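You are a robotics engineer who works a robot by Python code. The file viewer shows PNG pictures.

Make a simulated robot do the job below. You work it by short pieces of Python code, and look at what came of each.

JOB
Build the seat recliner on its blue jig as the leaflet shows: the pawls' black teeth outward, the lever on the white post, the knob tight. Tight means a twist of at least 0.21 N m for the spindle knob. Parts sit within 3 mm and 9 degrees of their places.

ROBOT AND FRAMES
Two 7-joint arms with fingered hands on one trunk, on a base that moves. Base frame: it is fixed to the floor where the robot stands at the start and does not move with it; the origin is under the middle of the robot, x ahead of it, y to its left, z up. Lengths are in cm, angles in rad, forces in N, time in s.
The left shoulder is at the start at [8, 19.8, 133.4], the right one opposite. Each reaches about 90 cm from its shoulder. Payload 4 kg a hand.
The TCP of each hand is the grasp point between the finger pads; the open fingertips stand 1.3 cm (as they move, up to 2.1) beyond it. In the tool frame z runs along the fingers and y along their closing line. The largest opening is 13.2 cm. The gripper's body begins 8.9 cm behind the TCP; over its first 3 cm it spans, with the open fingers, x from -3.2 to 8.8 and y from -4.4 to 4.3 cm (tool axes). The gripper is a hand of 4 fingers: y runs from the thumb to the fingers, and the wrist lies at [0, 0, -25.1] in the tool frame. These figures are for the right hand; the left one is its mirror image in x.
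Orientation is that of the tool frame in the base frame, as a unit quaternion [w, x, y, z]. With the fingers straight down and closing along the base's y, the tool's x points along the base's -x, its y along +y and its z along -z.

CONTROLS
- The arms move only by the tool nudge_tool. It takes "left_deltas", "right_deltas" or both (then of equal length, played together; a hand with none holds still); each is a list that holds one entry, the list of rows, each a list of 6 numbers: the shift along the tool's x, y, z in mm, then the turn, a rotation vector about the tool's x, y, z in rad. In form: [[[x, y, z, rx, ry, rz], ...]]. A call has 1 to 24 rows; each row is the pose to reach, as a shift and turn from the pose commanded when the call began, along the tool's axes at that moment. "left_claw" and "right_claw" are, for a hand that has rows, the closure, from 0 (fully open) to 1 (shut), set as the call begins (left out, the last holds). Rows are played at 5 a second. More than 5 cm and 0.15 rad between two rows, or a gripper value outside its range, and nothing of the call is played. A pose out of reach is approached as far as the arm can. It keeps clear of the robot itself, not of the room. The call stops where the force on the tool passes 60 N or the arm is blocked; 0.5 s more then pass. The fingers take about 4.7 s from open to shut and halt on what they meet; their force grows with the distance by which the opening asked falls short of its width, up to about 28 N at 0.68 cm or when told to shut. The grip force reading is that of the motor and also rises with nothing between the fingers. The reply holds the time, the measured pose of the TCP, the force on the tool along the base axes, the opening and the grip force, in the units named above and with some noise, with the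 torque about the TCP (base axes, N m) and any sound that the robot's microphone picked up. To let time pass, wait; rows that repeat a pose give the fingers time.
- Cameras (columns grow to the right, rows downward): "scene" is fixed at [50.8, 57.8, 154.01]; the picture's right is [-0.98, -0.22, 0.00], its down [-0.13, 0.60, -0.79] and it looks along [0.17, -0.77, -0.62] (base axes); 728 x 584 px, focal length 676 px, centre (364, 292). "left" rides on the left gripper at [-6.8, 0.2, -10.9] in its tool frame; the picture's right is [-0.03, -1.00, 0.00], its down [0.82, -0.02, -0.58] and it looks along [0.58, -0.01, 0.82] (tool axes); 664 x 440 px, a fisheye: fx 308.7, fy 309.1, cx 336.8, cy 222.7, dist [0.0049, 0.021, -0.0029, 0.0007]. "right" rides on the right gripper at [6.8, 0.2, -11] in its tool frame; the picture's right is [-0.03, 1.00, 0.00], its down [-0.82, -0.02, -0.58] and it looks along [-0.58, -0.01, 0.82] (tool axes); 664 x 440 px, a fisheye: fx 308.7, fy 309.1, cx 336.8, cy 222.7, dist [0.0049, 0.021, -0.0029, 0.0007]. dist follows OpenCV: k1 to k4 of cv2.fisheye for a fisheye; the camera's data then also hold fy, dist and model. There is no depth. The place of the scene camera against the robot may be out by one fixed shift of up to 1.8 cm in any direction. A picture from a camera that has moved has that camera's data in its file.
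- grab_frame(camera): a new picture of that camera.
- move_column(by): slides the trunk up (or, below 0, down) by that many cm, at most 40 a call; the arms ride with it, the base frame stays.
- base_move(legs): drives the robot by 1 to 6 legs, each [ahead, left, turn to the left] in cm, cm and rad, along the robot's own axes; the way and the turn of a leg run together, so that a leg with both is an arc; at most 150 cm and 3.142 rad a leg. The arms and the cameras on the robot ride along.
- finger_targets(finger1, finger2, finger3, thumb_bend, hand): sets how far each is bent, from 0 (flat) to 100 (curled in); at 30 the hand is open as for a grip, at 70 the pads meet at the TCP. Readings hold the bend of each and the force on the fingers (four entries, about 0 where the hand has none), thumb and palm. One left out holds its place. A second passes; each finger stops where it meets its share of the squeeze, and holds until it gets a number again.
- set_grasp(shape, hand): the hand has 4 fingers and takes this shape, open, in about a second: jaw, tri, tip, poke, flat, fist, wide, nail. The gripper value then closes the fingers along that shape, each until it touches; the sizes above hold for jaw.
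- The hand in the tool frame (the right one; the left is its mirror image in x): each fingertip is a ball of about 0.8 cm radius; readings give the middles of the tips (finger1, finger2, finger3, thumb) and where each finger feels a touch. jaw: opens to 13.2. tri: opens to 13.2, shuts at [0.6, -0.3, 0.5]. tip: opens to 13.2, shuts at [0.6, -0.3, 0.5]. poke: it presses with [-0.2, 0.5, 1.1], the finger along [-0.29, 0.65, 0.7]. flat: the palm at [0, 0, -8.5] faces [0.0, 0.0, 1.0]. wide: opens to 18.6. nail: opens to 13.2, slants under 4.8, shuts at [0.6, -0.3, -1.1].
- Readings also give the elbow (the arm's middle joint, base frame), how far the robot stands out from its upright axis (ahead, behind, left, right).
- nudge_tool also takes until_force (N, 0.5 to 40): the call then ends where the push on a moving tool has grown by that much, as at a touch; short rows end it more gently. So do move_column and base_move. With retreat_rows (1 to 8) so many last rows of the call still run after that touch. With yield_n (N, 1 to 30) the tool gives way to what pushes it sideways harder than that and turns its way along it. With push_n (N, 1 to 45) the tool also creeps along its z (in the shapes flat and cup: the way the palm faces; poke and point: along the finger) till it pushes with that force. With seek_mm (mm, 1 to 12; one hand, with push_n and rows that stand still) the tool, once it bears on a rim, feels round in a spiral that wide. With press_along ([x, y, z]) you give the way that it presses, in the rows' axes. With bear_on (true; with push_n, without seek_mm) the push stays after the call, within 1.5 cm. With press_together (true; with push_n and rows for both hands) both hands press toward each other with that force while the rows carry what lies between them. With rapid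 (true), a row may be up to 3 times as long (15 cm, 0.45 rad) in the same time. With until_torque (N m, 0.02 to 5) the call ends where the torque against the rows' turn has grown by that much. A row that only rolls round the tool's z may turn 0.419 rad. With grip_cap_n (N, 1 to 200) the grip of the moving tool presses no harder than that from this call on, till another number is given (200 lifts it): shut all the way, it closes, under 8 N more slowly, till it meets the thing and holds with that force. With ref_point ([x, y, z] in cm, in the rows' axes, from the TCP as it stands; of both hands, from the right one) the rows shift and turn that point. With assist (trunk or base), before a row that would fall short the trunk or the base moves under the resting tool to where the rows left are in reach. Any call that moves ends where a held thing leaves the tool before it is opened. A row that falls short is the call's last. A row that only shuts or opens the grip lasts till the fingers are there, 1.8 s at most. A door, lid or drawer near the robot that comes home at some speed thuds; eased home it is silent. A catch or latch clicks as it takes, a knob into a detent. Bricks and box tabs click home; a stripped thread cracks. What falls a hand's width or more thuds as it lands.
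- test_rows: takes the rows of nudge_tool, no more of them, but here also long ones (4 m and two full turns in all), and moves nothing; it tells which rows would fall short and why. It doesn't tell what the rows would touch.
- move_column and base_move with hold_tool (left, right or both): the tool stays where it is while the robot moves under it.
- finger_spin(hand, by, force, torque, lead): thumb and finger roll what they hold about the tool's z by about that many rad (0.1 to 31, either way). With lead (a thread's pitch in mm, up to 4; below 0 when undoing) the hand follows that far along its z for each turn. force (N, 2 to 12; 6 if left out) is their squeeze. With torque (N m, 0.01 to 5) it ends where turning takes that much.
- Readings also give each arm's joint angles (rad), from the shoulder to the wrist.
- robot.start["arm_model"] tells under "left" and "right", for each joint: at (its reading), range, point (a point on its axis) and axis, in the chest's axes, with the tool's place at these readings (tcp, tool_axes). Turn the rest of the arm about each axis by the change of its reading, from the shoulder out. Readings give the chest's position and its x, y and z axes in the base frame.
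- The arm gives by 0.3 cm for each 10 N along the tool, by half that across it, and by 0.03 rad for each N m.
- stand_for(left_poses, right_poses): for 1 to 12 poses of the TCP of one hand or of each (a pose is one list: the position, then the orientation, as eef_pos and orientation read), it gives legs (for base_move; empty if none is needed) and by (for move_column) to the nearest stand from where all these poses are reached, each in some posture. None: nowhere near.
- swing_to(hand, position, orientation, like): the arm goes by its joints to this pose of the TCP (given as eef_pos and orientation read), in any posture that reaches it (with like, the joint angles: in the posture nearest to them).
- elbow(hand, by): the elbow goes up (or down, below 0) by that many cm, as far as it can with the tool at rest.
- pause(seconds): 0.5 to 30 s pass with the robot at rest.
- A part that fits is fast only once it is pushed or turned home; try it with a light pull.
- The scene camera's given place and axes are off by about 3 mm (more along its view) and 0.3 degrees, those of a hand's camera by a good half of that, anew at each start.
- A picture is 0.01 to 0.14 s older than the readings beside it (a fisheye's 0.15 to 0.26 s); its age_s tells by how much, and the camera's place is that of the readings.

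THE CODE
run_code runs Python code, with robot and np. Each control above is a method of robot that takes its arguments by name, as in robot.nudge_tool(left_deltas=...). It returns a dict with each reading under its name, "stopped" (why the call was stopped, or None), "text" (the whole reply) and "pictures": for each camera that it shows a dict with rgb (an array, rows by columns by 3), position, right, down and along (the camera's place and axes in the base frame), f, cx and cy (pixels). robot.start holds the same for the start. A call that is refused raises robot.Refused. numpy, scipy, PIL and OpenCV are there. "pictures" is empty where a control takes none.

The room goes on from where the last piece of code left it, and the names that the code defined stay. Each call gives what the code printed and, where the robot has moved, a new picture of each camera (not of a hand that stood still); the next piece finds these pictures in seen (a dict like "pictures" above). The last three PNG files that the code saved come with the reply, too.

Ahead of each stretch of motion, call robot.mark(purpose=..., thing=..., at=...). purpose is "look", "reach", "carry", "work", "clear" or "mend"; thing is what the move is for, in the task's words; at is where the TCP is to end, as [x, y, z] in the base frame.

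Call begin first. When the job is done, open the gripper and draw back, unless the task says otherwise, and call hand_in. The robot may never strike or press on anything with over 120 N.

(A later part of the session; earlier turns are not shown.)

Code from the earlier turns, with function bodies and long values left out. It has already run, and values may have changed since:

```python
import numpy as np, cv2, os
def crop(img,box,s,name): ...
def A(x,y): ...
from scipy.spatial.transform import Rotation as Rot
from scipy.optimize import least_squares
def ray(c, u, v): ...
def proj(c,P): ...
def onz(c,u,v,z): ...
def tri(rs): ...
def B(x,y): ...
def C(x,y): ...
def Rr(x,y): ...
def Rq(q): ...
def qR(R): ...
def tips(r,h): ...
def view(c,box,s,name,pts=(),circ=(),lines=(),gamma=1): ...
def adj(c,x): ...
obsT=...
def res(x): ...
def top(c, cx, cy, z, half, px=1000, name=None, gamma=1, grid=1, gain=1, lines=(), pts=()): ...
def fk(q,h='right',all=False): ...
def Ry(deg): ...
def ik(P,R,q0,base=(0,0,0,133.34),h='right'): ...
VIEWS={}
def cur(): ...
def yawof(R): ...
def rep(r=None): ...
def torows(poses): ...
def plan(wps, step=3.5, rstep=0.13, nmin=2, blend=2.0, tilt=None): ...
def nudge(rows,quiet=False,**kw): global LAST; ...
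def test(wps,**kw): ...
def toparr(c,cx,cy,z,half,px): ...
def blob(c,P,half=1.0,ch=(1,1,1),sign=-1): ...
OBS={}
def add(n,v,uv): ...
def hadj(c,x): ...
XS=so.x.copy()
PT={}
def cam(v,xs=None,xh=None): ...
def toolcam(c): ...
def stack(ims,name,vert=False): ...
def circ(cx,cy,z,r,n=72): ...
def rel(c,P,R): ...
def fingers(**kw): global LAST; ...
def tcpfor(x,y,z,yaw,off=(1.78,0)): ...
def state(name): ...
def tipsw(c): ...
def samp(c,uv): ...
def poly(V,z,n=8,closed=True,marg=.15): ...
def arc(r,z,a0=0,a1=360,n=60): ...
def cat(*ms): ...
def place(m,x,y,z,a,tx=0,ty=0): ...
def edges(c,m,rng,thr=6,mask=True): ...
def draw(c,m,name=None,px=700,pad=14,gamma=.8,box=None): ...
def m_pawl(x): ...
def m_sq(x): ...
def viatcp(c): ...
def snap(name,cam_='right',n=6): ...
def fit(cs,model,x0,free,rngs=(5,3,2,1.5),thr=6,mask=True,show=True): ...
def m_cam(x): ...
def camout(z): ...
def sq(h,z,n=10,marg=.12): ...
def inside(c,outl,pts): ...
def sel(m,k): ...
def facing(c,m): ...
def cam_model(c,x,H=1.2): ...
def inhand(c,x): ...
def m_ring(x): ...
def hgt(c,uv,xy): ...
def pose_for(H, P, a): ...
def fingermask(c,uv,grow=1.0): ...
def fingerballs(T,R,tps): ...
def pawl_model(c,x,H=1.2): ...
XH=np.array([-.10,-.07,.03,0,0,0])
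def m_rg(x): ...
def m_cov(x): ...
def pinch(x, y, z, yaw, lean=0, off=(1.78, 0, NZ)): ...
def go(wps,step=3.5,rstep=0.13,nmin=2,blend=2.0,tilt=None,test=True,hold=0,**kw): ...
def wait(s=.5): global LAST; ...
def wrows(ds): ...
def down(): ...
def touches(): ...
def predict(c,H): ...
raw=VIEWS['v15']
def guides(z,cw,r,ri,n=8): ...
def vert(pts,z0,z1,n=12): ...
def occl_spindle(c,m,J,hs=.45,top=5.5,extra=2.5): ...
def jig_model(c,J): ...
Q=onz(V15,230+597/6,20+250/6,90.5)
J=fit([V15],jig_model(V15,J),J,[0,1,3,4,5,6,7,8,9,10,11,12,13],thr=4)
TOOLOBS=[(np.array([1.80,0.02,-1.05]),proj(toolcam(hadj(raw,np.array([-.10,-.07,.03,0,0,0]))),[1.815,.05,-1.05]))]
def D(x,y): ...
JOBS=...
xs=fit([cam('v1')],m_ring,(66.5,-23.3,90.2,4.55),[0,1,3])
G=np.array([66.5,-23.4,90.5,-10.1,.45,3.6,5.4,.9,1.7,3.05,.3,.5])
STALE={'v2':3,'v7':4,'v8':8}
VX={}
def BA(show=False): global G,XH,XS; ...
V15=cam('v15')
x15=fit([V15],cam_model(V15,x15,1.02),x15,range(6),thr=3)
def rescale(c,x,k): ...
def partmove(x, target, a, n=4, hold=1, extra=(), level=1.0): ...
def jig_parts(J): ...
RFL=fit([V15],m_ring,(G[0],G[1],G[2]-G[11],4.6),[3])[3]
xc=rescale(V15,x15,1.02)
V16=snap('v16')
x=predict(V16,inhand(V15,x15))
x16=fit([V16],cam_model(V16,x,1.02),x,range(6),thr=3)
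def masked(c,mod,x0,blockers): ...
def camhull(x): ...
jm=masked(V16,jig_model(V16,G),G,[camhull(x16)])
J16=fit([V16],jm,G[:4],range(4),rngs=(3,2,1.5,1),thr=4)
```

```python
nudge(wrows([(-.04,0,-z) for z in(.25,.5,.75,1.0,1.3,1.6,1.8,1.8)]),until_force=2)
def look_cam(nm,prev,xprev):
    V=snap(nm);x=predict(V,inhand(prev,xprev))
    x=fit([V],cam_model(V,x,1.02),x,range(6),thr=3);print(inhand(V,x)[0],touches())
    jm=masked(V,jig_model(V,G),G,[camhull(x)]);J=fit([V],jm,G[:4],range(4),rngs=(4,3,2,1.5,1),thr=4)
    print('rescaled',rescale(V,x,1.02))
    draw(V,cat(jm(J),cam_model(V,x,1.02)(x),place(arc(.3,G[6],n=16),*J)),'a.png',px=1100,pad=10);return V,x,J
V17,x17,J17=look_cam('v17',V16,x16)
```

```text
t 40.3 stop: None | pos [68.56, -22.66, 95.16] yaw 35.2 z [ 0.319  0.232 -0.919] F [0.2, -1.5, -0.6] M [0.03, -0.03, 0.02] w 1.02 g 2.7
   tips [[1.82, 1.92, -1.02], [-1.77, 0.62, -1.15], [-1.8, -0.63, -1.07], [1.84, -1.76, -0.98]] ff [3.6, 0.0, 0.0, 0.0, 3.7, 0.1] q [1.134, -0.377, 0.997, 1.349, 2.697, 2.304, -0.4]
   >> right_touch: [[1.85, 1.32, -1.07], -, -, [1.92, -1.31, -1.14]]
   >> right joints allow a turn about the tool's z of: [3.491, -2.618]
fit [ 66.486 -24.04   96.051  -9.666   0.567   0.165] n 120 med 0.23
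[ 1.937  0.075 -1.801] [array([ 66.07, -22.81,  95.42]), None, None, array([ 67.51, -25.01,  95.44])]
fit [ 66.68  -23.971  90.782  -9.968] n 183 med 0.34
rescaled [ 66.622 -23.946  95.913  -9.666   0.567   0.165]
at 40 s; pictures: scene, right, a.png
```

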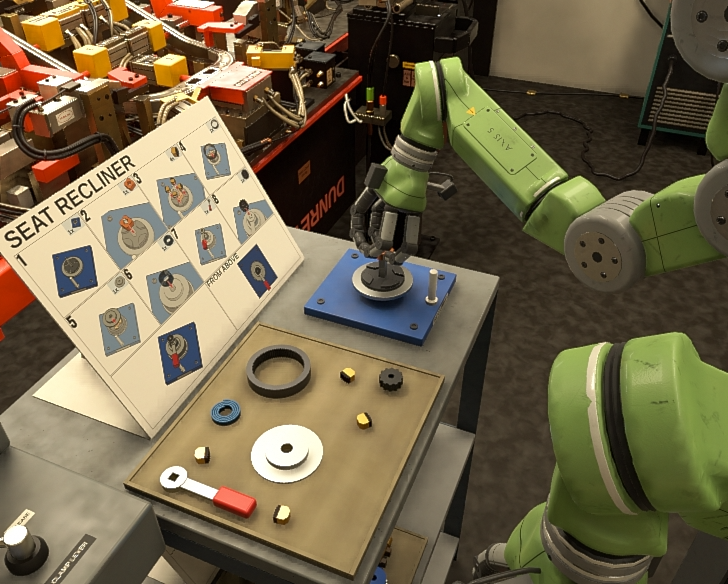

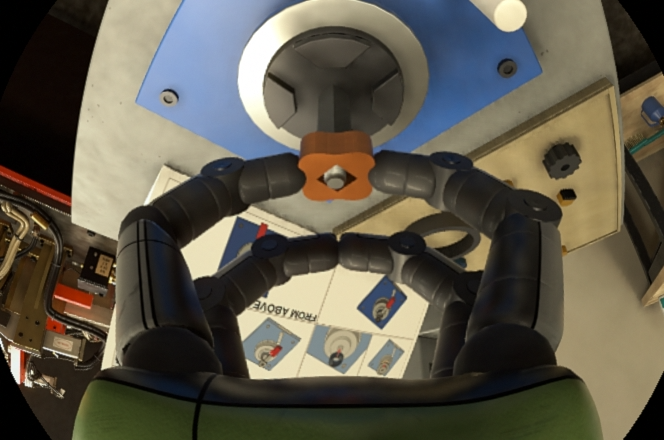

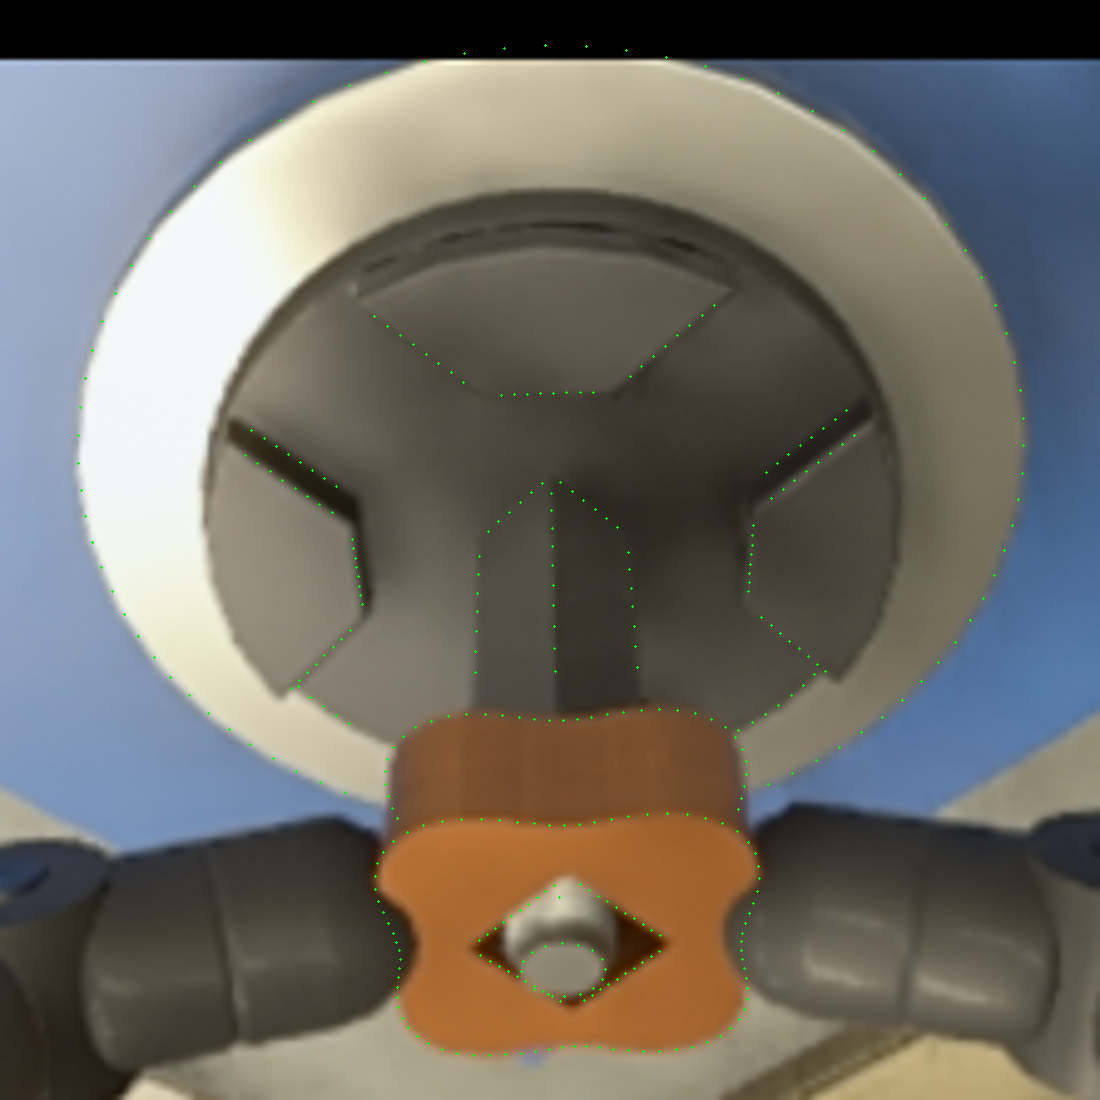

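```python
nudge(wrows([(.05,-.025,-z) for z in(.15,.35,.55,.8,1.2,1.7,2.2,2.7,3.1,3.35,3.55,3.7,3.85,4.0,4.15,4.3)]),until_force=2.5)
V18,x18,J18=look_cam('v18',V17,x17)
```

```text
t 43.4 stop: stopped in row 13 (right hand): the force on the tool changed by as much as was asked; the commanded pose now lies on the row's line, as far along as the tool got | pos [68.54, -22.47, 91.61] yaw 35.2 z [ 0.319  0.232 -0.919] F [0.0, 0.0, -0.8] M [-0.02, 0.03, -0.02] w 1.02 g 3.4
   tips [[1.88, 1.72, -1.05], [-1.77, 0.62, -1.15], [-1.8, -0.63, -1.07], [1.89, -1.72, -1.09]] ff [4.7, 0.0, 0.0, 0.0, 4.9, 0.0] q [1.134, -0.361, 0.904, 1.342, 2.772, 2.175, -0.351]
   >> right_touch: [[1.8, 1.25, -1.1], -, -, [1.9, -1.29, -1.0]]
   >> right joints allow a turn about the tool's z of: [3.316, -2.618]
   >> stopped in row 13 (right hand): the force on the tool changed by as much as was asked; the commanded pose now lies on the row's line, as far along as the tool got
fit [ 66.381 -23.924  92.609  -9.92   -0.349   1.309] n 85 med 0.17
[ 1.997  0.064 -1.944] [array([ 66.11, -22.66,  91.92]), None, None, array([ 67.54, -24.76,  91.77])]
fit [ 66.684 -23.746  90.772 -10.301] n 136 med 0.44
rescaled [ 66.516 -23.831  92.473  -9.92   -0.349   1.309]
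at 43 s; pictures: scene, right, a.png
```

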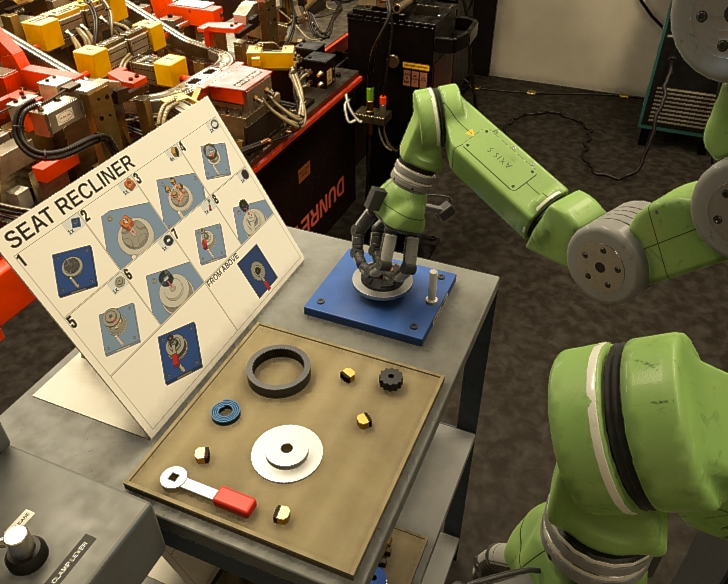

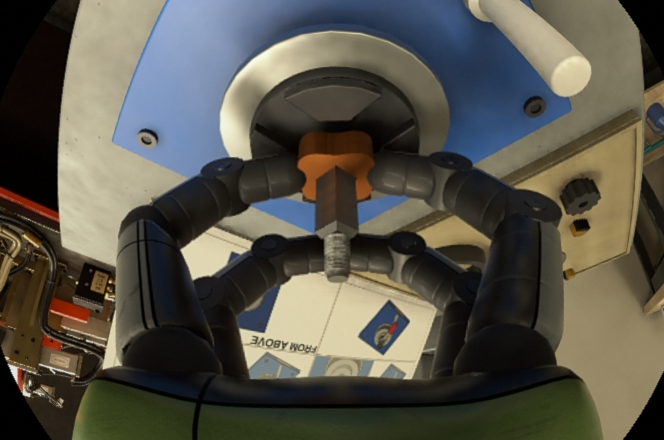

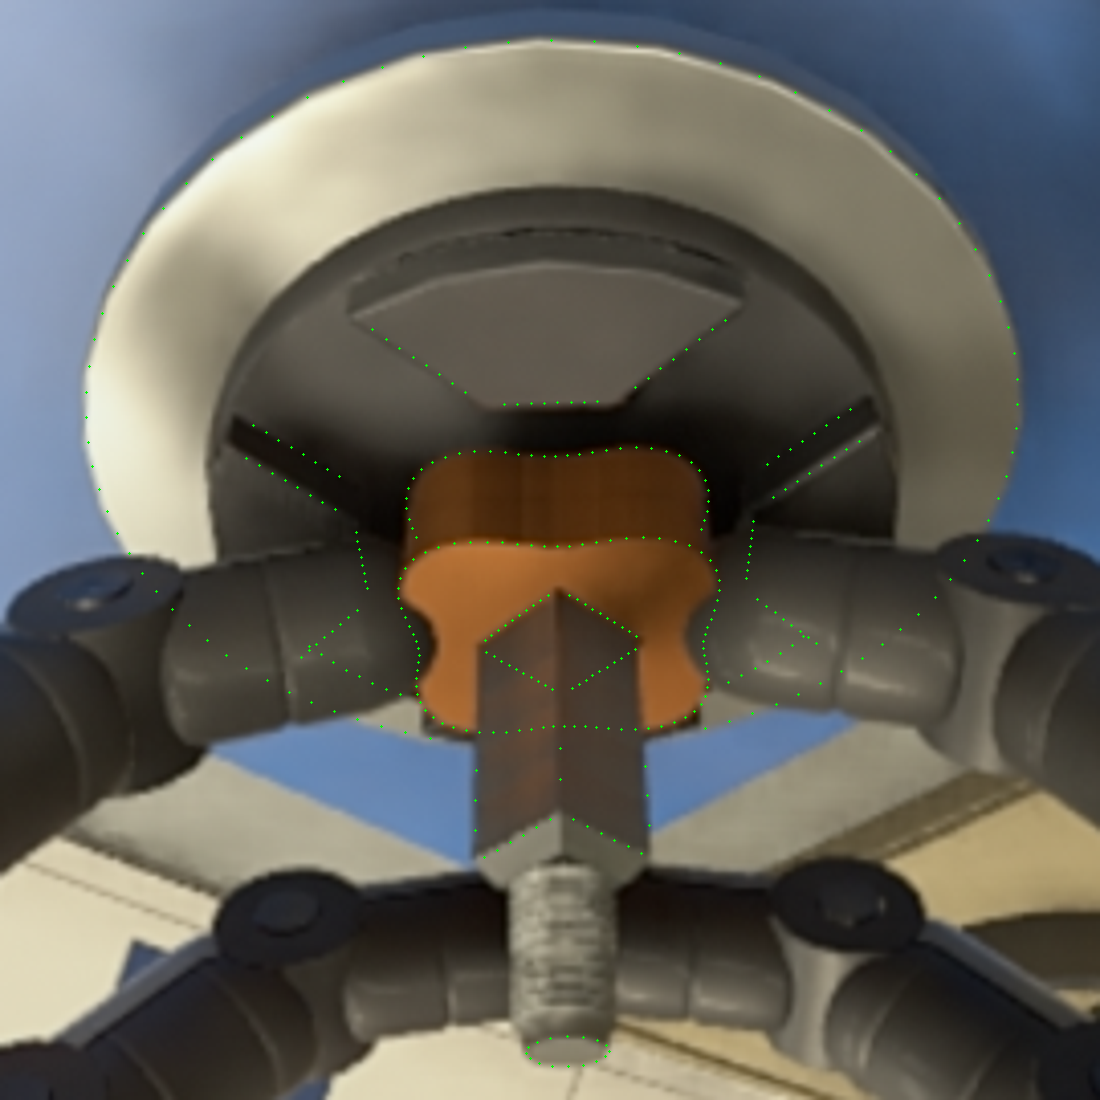

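```python
robot.mark(purpose='clear',thing='cam',at=[68.5,-22.5,98.0])
nudge(wrows([(0,0,z) for z in(0,0,0,.3,1.2,2.8,4.5,5.7,6.2)]),right_claw=0.72)
V19=snap('v19');S19=snap('s19','scene')
x=np.r_[G[:2],G[2]+1.05,G[3],0,0]
jm=masked(V19,jig_model(V19,G),G,[camhull(x)]);J19=fit([V19],jm,G[:4],range(4),rngs=(5,4,3,2,1.5,1),thr=4)
x=np.r_[J19[:2],J19[2]+1.05,J19[3],0,0]
draw(V19,cat(jm(J19),cam_model(V19,x,1.02)(x)),'a.png',px=1100,pad=10)
```

```text
t 46.4 stop: None | pos [68.44, -22.56, 97.96] yaw 35.2 z [ 0.319  0.231 -0.919] F [-0.9, 0.1, -1.3] M [0.05, 0.0, 0.03] w 3.78 g 0.1
   tips [[1.72, 2.69, -1.12], [-1.78, 2.54, -1.14], [-1.78, -2.58, -1.11], [1.81, -2.7, -1.1]] ff [0.0, 0.0, 0.0, 0.1, 0.1, 0.0] q [1.136, -0.386, 1.066, 1.353, 2.63, 2.41, -0.452]
   >> right joints allow a turn about the tool's z of: [3.665, -2.618]
fit [ 66.518 -23.733  91.171  -9.94 ] n 217 med 0.23
at 46 s; pictures: scene, right, a.png
```

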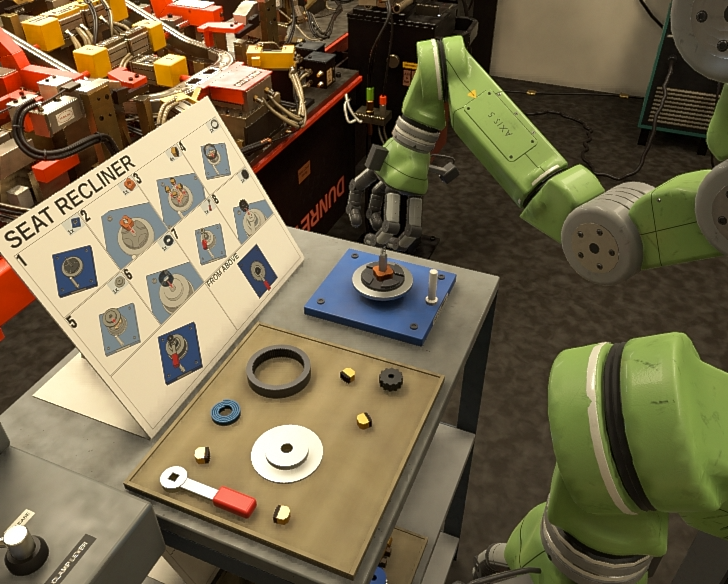

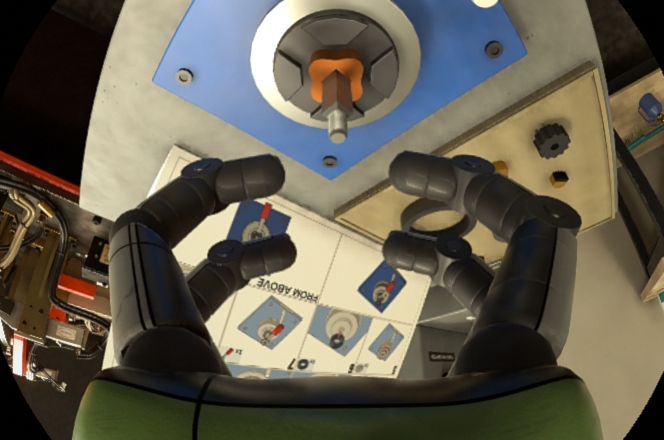

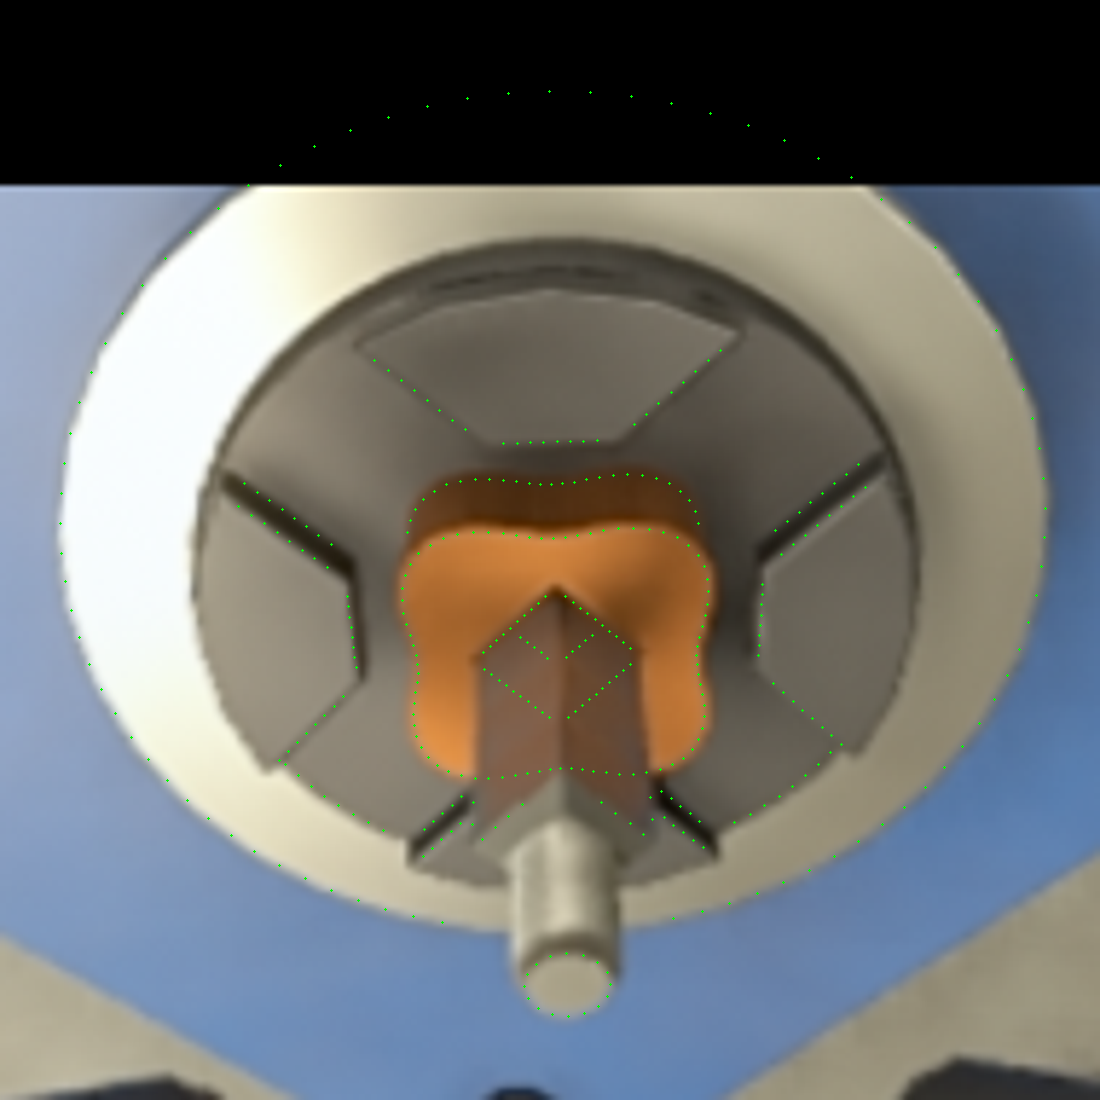

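```python
x=np.r_[J19[:2],J19[2]+1.05,J19[3],1.04]
m0=sel(camout(0),occl_spindle(V19,place(camout(0),*x[:4]),J19))
xk=fit([V19],lambda y:place((m0[0]*y[4],m0[1]),*y[:4]),x,[2,3,4]);print('cam top over plate',xk[2]-J19[2])
KS=1.04
def pawl_edges(c,x):
    w=.8*KS;H=1.02*KS;V=np.array([(.35,-.8),(.35,.8),(-.39,.8),(-.75,.44),(-.75,-.44),(-.39,-.8)])*KS
    VO=np.array([(.62,-.8),(.75,0),(.62,.8),(-.39,.8),(-.75,.44),(-.75,-.44),(-.39,-.8)])*KS;side=np.vstack([VO[2:],VO[:1]])
    pl=lambda m:place(m,*x[:6]);bt=poly(side,-H,closed=False)
    kb=(inside(c,pl(poly(VO,0,4,marg=0))[0],pl(bt)[0])<-4)&(facing(c,pl(bt))>0)
    return cat(poly(V,0),sel(bt,kb))
def pawl_model(c,x):
    m=pawl_edges(c,x);return lambda y:place(m,*y[:6])
def pawlhull(x):return place(cat(sq(.83,0,2,0),sq(.83,-1.06,2,0)),*x[:6])[0]
FAR=(-1.79,0,-1.12);NEAR=(1.79,0,-1.12)
w,tl=pinch(63.75,2.7,89.9,39.7,0,FAR);print(w)
robot.mark(purpose='reach',thing='pawl',at=w[:2]+[86.6])
go([[68.5,-14,98,37],[65,0,93,39.7],w],tilt=tl,blend=4,step=3,right_claw=0.81,hold=1)
V20=snap('v20');S20=snap('s20','scene')
x=np.array([63.75,2.7,88.0,-140.3,0,0]);x20=fit([V20],pawl_model(V20,x),x,[0,1,3],rngs=(7,5,3,2,1.5));x20=fit([V20],pawl_model(V20,x20),x20,[0,1,2,3])
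def foot(T,R,tps):
    L=[]
    for j,t in enumerate(np.array(tps,float)):
        s=1 if j<2 else -1;a=t[1]-s*.62;b=t[1]+s*2.75
        L.append((T+R.apply([[t[0]-.8,a,t[2]],[t[0]+.8,a,t[2]],[t[0]+.8,b,t[2]-.4],[t[0]-.8,b,t[2]-.4],[t[0]-.8,a,t[2]]]))[:,:2])
    return L
top(V20,62.5,1,88.0,7,1000,'a.png',lines=foot(*cur(),V20['tips']));draw(V20,pawl_model(V20,x20)(x20),'b.png',pad=30)
```

```text
fit [ 66.518 -23.733  92.191 -10.133   1.025] n 62 med 0.11
cam top over plate 1.0198849432029107
[62.37277479646606, 1.5566056066470801, 88.78, 39.7]
t 49.1 stop: None | pos [62.34, 1.82, 88.78] yaw 39.8 z [-0.008  0.004 -1.   ] F [-0.7, -0.3, 1.0] M [0.02, 0.01, 0.06] w 2.37 g 0.0
   tips [[1.84, 2.1, -1.01], [-1.82, 2.0, -1.15], [-1.8, -2.07, -1.16], [1.77, -2.01, -1.08]] ff [0.0, 0.0, 0.0, 0.0, 0.0, 0.0] q [0.225, -0.513, 0.915, 1.471, 2.238, 2.398, 0.234]
   >> right joints allow a turn about the tool's z of: [2.967, -2.094]
fit [  63.612    2.837   88.    -145.732    0.       0.   ] n 48 med 0.19
fit [  63.895    3.058   87.513 -141.938    0.       0.   ] n 48 med 0.08
at 49 s; pictures: scene, right, a.png, b.png
```

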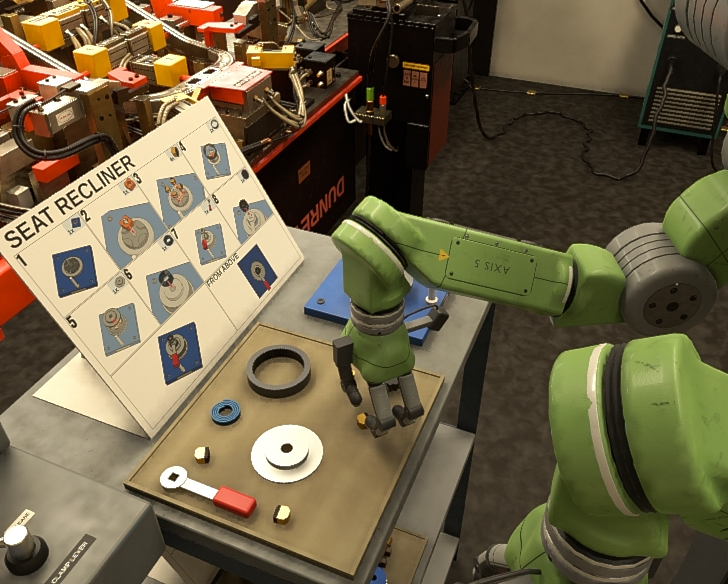

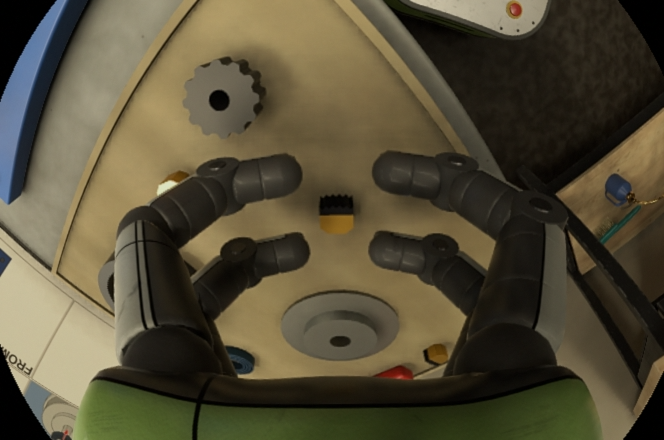

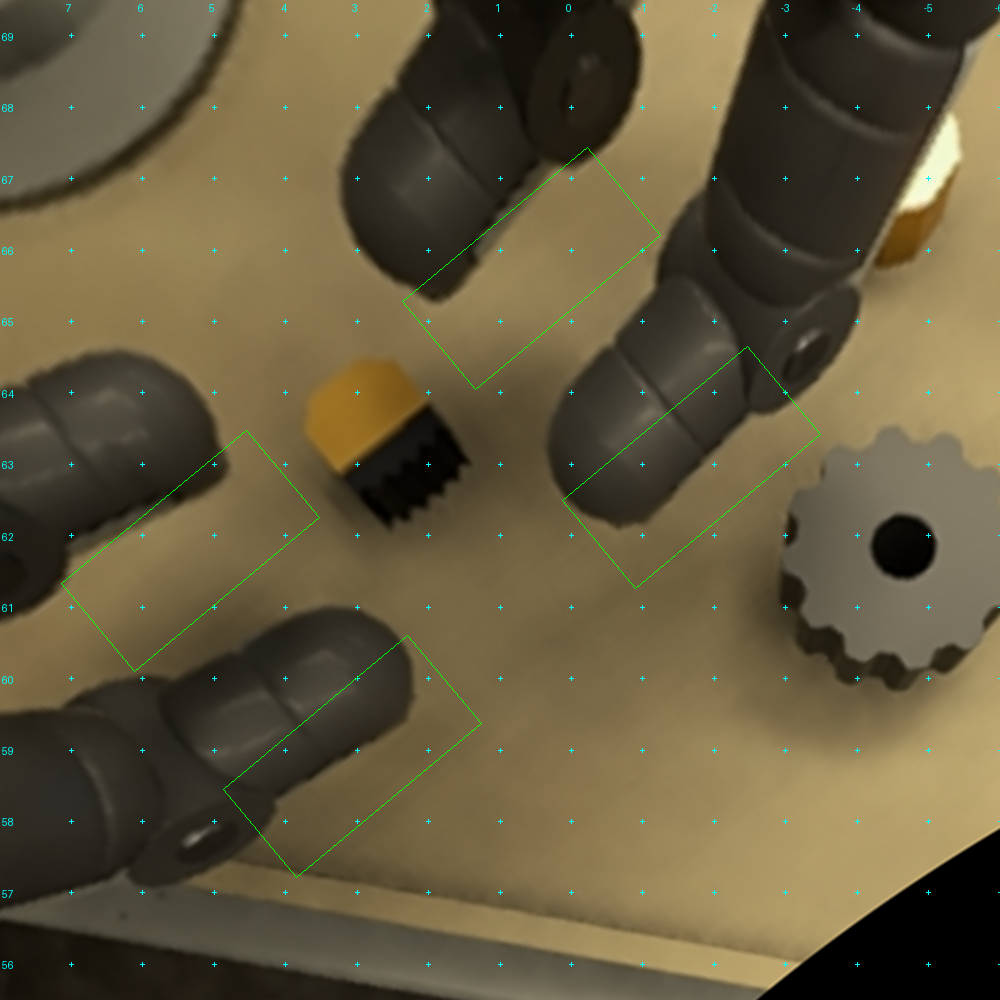

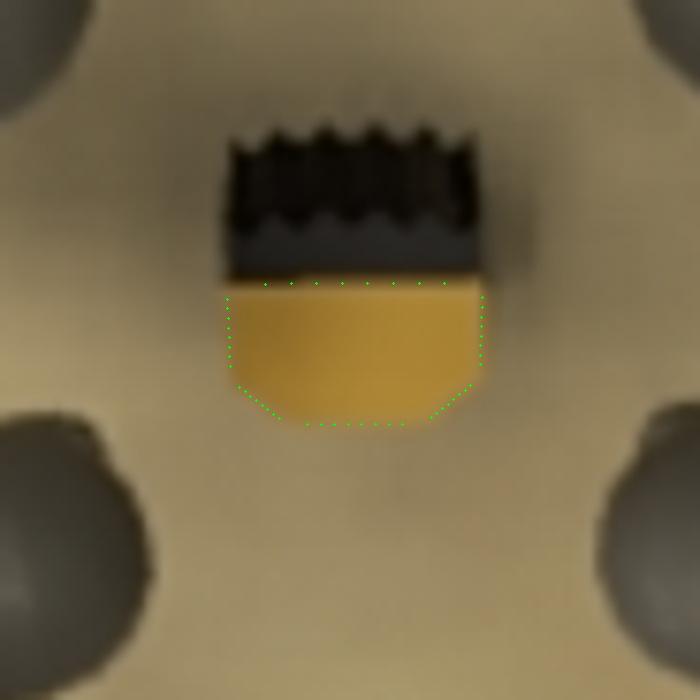

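```python
KS=1.025;XH=np.r_[.017,-.055,-.30,XH[3:]]
def pawl_edges(c,x):
    H=1.02*KS;V=np.array([(.35,-.8),(.35,.8),(-.39,.8),(-.75,.44),(-.75,-.44),(-.39,-.8)])*KS
    VO=np.array([(.62,-.8),(.75,0),(.62,.8),(-.39,.8),(-.75,.44),(-.75,-.44),(-.39,-.8)])*KS;side=np.vstack([VO[2:],VO[:1]])
    pl=lambda m:place(m,*x[:6]);bt=poly(side,-H,closed=False)
    kb=(inside(c,pl(poly(VO,0,4,marg=0))[0],pl(bt)[0])<-4)&(facing(c,pl(bt))>0)
    ms=[poly(V,0),sel(bt,kb)]
    for s in(1,-1):
        e=poly(np.array([(.62,.8*s),(.35,.8*s)])[::s]*KS,0,4,closed=False,marg=.25)
        if facing(c,pl(e))[0]<0:ms.append(e)
        v=vert([np.array([.66,.8*s])*KS],-.1,-H+.15,8)
        if facing(c,pl(poly([(.62,-.8),(.62,.8)],0,2,closed=False)))[0]>.25:ms.append(v)
    return cat(*ms)
def fitpawl(V,x,free=(0,1,2,3),rngs=(6,4,3,2,1.5)):
    x=np.array(x,float)
    x=fit([V],pawl_model(V,x),x,[0,1],rngs=rngs[:2],show=False)
    return fit([V],pawl_model(V,x),x,free,rngs=rngs[2:])
V20=cam('v20');x20=fitpawl(V20,[63.65,2.85,88.0,-140.5,0,0]);x20=fitpawl(V20,[63.65,2.85,88.0,-140.5,0,0],(0,1,3))
def grip_err(x,off,u=.05):
    P,R=cur();g=x[:3]+u*np.array([np.cos(np.radians(x[3])),np.sin(np.radians(x[3])),0]);return g-(P+R.apply(off))
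e=grip_err(x20,FAR);print(e)
def descend(e,h,force=2.5,over=.6):
    zs=list(np.arange(.5,h-.45,.5))+list(np.arange(h-.45,h+over,.13))
    return nudge(wrows([(e[0]*min(1,(i+1)/2),e[1]*min(1,(i+1)/2),-z) for i,z in enumerate(zs)]),until_force=force)
descend(e,2.2)
V21=snap('v21');print(touches(),tipsw(V21));x21=fitpawl(V21,x20);print(inhand(V21,x21)[0],grip_err(x21,FAR))
draw(V21,pawl_model(V21,x21)(x21),'b.png',pad=30)
```

```text
fit [  63.854    3.022   87.544 -141.272    0.       0.   ] n 72 med 0.11
fit [  63.594    2.808   88.    -144.078    0.       0.   ] n 72 med 0.31
[-0.171 -0.182 -1.894]
t 51.5 stop: stopped in row 9 (right hand): the force on the tool changed by as much as was asked; the commanded pose now lies on the row's line, as far along as the tool got | pos [62.17, 1.59, 86.57] yaw 39.8 z [-0.006  0.004 -1.   ] F [0.6, 0.0, -0.5] M [-0.02, 0.02, 0.0] w 2.48 g 0.0
   tips [[1.83, 2.09, -1.12], [-1.82, 2.0, -1.15], [-1.79, -2.07, -1.11], [1.77, -2.01, -1.08]] ff [0.0, 0.0, 0.1, 0.0, 0.0, 0.1] q [0.232, -0.494, 0.838, 1.48, 2.299, 2.311, 0.286]
   >> right joints allow a turn about the tool's z of: [2.793, -2.967]
   >> stopped in row 9 (right hand): the force on the tool changed by as much as was asked; the commanded pose now lies on the row's line, as far along as the tool got
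None [[59.433  2.021 87.708]
 [62.296  4.287 87.731]
 [64.876  1.139 87.662]
 [62.102 -1.092 87.639]]
fit [  63.969    2.888   87.812 -140.445    0.       0.   ] n 72 med 0.15
[-2.211 -0.144 -1.247] [0.378 0.126 0.125]
at 52 s; pictures: scene, right, b.png
```

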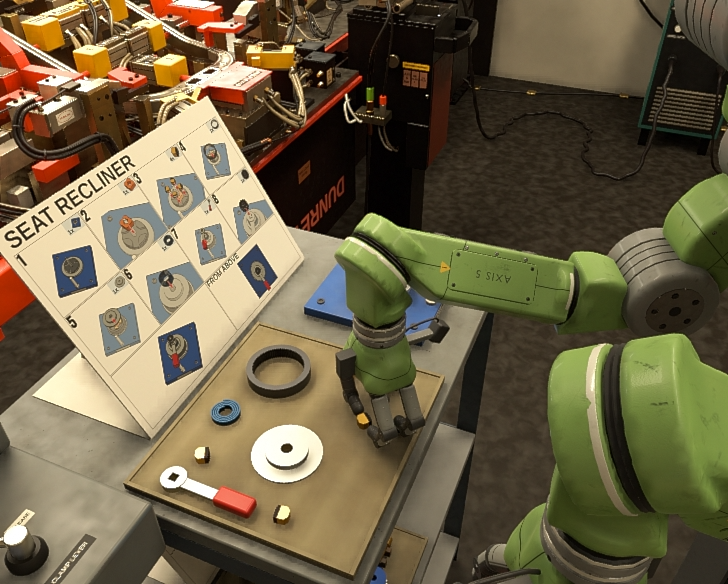

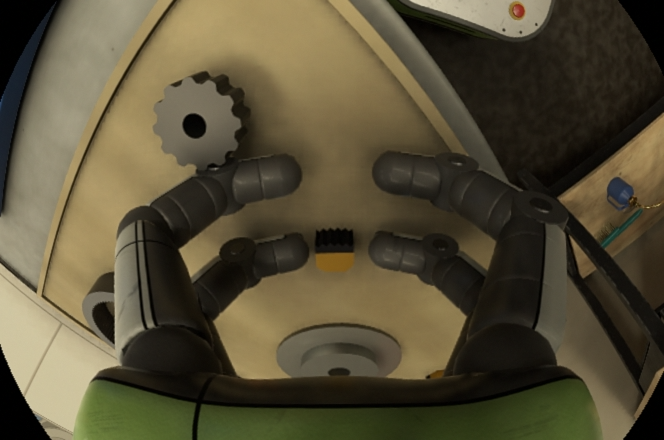

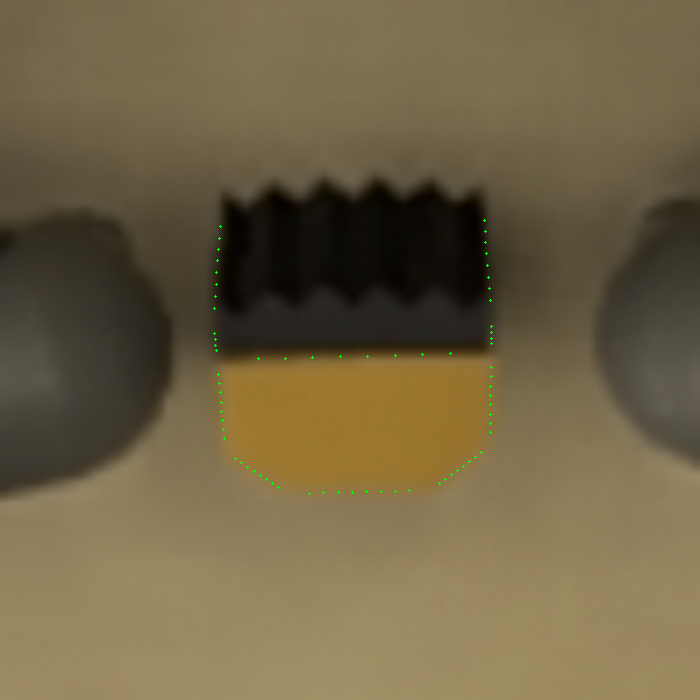

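```python
nudge([[-2.4,-1.2,0,0,0,0]]*3,push_n=3);print(touches())
nudge([[0,0,0,0,0,0]]*4,right_claw=1.0,grip_cap_n=7,push_n=3)
V22=snap('v22');print(touches(),tipsw(V22));x22=fitpawl(V22,x21);print(inhand(V22,x22)[0],grip_err(x22,FAR))
draw(V22,pawl_model(V22,x22)(x22),'b.png',pad=30)
```

```text
t 52.3 stop: None | pos [62.35, 1.64, 86.57] yaw 39.8 z [-0.006  0.004 -1.   ] F [-1.0, -0.4, 3.0] M [0.03, 0.0, -0.01] w 2.54 g 0.1
   tips [[1.83, 2.09, -1.12], [-1.82, 2.0, -1.15], [-1.79, -2.07, -1.11], [1.77, -2.01, -1.08]] ff [0.9, 1.2, 0.7, 0.0, 0.7, 0.1] q [0.232, -0.483, 0.834, 1.473, 2.302, 2.307, 0.29]
   >> left_mean force: [0.11, -0.26, -0.23]
   >> right_mean force: [-0.82, -0.83, 3.52]
   >> right_touch: [[1.82, 1.51, -0.36], [-1.91, 1.56, -0.27], [-1.89, -1.94, -0.25], [1.71, -1.98, -0.29]]
   >> right joints allow a turn about the tool's z of: [2.793, -3.142]
[array([59.99,  1.63, 86.94]), array([62.82,  4.06, 86.85]), array([65.05,  1.36, 86.8 ]), array([62.3 , -0.98, 86.85])]
t 54.9 stop: None | pos [62.41, 1.63, 86.54] yaw 39.8 z [-0.006  0.004 -1.   ] F [0.1, 1.8, 4.7] M [0.0, 0.04, 0.04] w 0.46 g 7.0
   tips [[1.81, 0.36, -1.18], [-1.81, 1.23, -1.21], [-1.76, -1.43, -1.24], [1.81, -0.7, -1.19]] ff [0.1, 6.3, 6.3, 0.1, 0.0, 0.1] q [0.232, -0.482, 0.831, 1.471, 2.304, 2.304, 0.29]
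   >> left_mean force: [-0.15, 0.09, -0.08]
   >> right_mean force: [0.2, 0.45, 1.92]
   >> right_touch: [-, [-1.79, 0.9, -0.98], [-1.81, -0.99, -1.12], -]
   >> right joints allow a turn about the tool's z of: [2.793, -3.142]
[None, array([63.22,  3.46, 87.52]), array([64.44,  2.02, 87.65]), None] [[60.795  0.744 87.726]
 [63.021  3.728 87.755]
 [64.685  1.651 87.767]
 [61.474 -0.071 87.728]]
fit [  63.787    2.734   88.142 -140.599    0.       0.   ] n 26 med 0.15
[-1.762 -0.021 -1.605] [-0.044 -0.068  0.485]
at 55 s; pictures: scene, right, b.png
```

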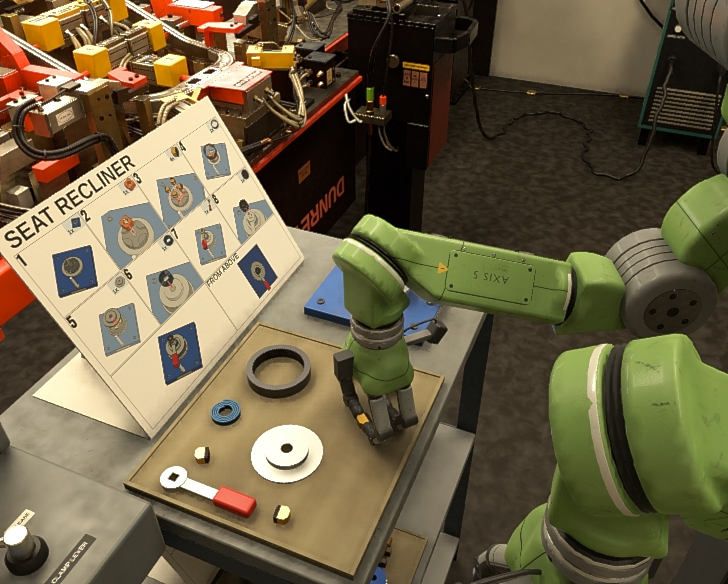

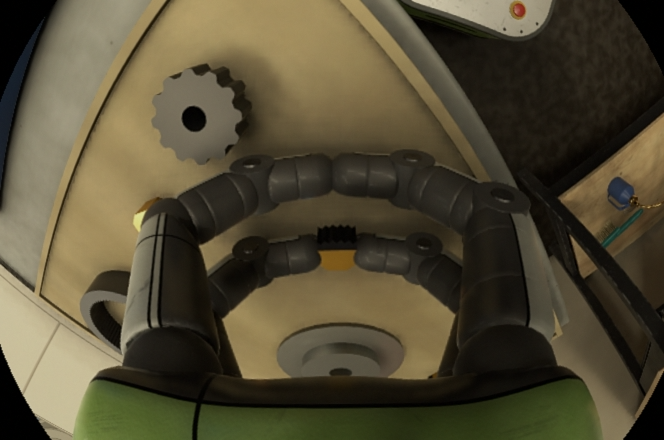

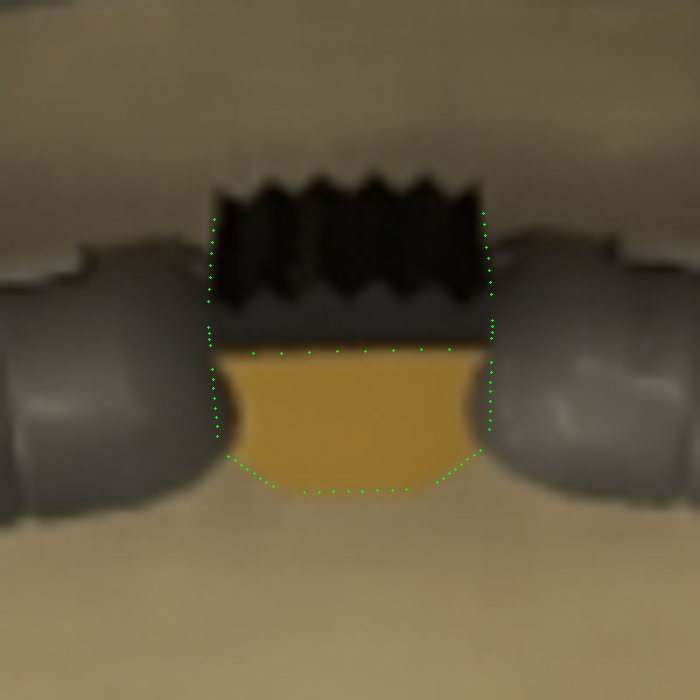

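```python
TEETH=[.76,.14]
def zig(z,u0=None,d=None):
    u0=u0 or TEETH[0];d=d or TEETH[1];v=np.linspace(-.79,.79,11);u=u0-v*v/6.4-d*(np.arange(11)%2)
    return poly(np.c_[u,v]*KS,z,3,closed=False,marg=.3)
for v,x0 in(('v9',(63.75,2.75,87.95,-140.5,0,0)),('v5',(63.75,2.75,87.95,-140.5,0,0)),('v5',(67.5,-4.55,87.95,55.4,0,0)),('v10',(67.5,-4.55,87.95,55.4,0,0))):
    c=cam(v);x=fitpawl(c,x0);y=fit([c],lambda y:place(zig(0,y[0],y[1]),*x),TEETH,[0,1],rngs=(3,2,1.5),mask=False)
TEETH=list(y);print('H',fit([V21],lambda y:place(zig(-y[0]),*x21),[1.04],[0],rngs=(3,2,1.5),mask=False))
_pe=pawl_edges
def pawl_edges(c,x):
    f=facing(c,place(poly([(.62,-.8),(.62,.8)],0,2,closed=False),*x[:6]))[0]
    return cat(_pe(c,x),zig(0),zig(-1.02*KS)) if f>.2 else cat(_pe(c,x),zig(0))
robot.mark(purpose='carry',thing='pawl',at=[65.9,-27.9,90.8])
nudge(wrows([(0,0,z) for z in(.4,1.0,1.8,2.4,2.6,2.6)]))
x22=fitpawl(V22,x22);print(inhand(V22,x22)[0])
V23=snap('v23');x23=fitpawl(V23,predict(V23,inhand(V22,x22)),range(6));print(inhand(V23,x23)[0])
stack([draw(V22,pawl_model(V22,x22)(x22),box=(292,205,382,295)),draw(V23,pawl_model(V23,x23)(x23),box=(292,205,382,295))],'a.png')
```

```text
fit [  63.792    2.789   87.771 -141.368    0.       0.   ] n 52 med 0.12
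fit [-0.213 -1.584] n 14 med 0.38
fit [  63.787    2.756   87.854 -140.399    0.       0.   ] n 52 med 0.17
fit [ 0.342 -0.154] n 19 med 0.37
fit [67.599 -4.722 88.019 55.724  0.     0.   ] n 68 med 0.16
fit [0.912 0.211] n 30 med 0.19
fit [67.545 -4.74  87.96  55.225  0.     0.   ] n 68 med 0.13
fit [0.879 0.044] n 30 med 0.39
fit [1.015] n 30 med 0.24
H [1.015]
t 55.7 stop: stopped in row 3 (right hand): the held thing left the tool; the commanded pose is now the measured one | pos [62.48, 1.49, 87.86] yaw 39.8 z [-0.005  0.007 -1.   ] F [0.5, -0.2, 0.3] M [-0.01, 0.01, 0.0] w 0.41 g 6.8
   tips [[1.81, 0.36, -1.18], [-1.81, 1.23, -1.21], [-1.79, -1.49, -1.23], [1.81, -0.7, -1.19]] ff [0.0, 4.9, 4.9, 0.1, 0.1, 0.0] q [0.236, -0.497, 0.874, 1.477, 2.267, 2.358, 0.251]
   >> right_touch: [-, [-1.82, 0.73, -1.21], [-1.82, -0.88, -1.24], -]
   >> right joints allow a turn about the tool's z of: [2.967, -2.618]
   >> stopped in row 3 (right hand): the held thing left the tool; the commanded pose is now the measured one
fit [  63.946    2.859   87.944 -140.53     0.       0.   ] n 75 med 0.23
[-1.965 -0.028 -1.407]
fit [  63.99     2.675   89.306 -139.552   -0.036    2.041] n 76 med 0.27
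[-1.92  -0.043 -1.445]
at 56 s; pictures: scene, right, a.png
```

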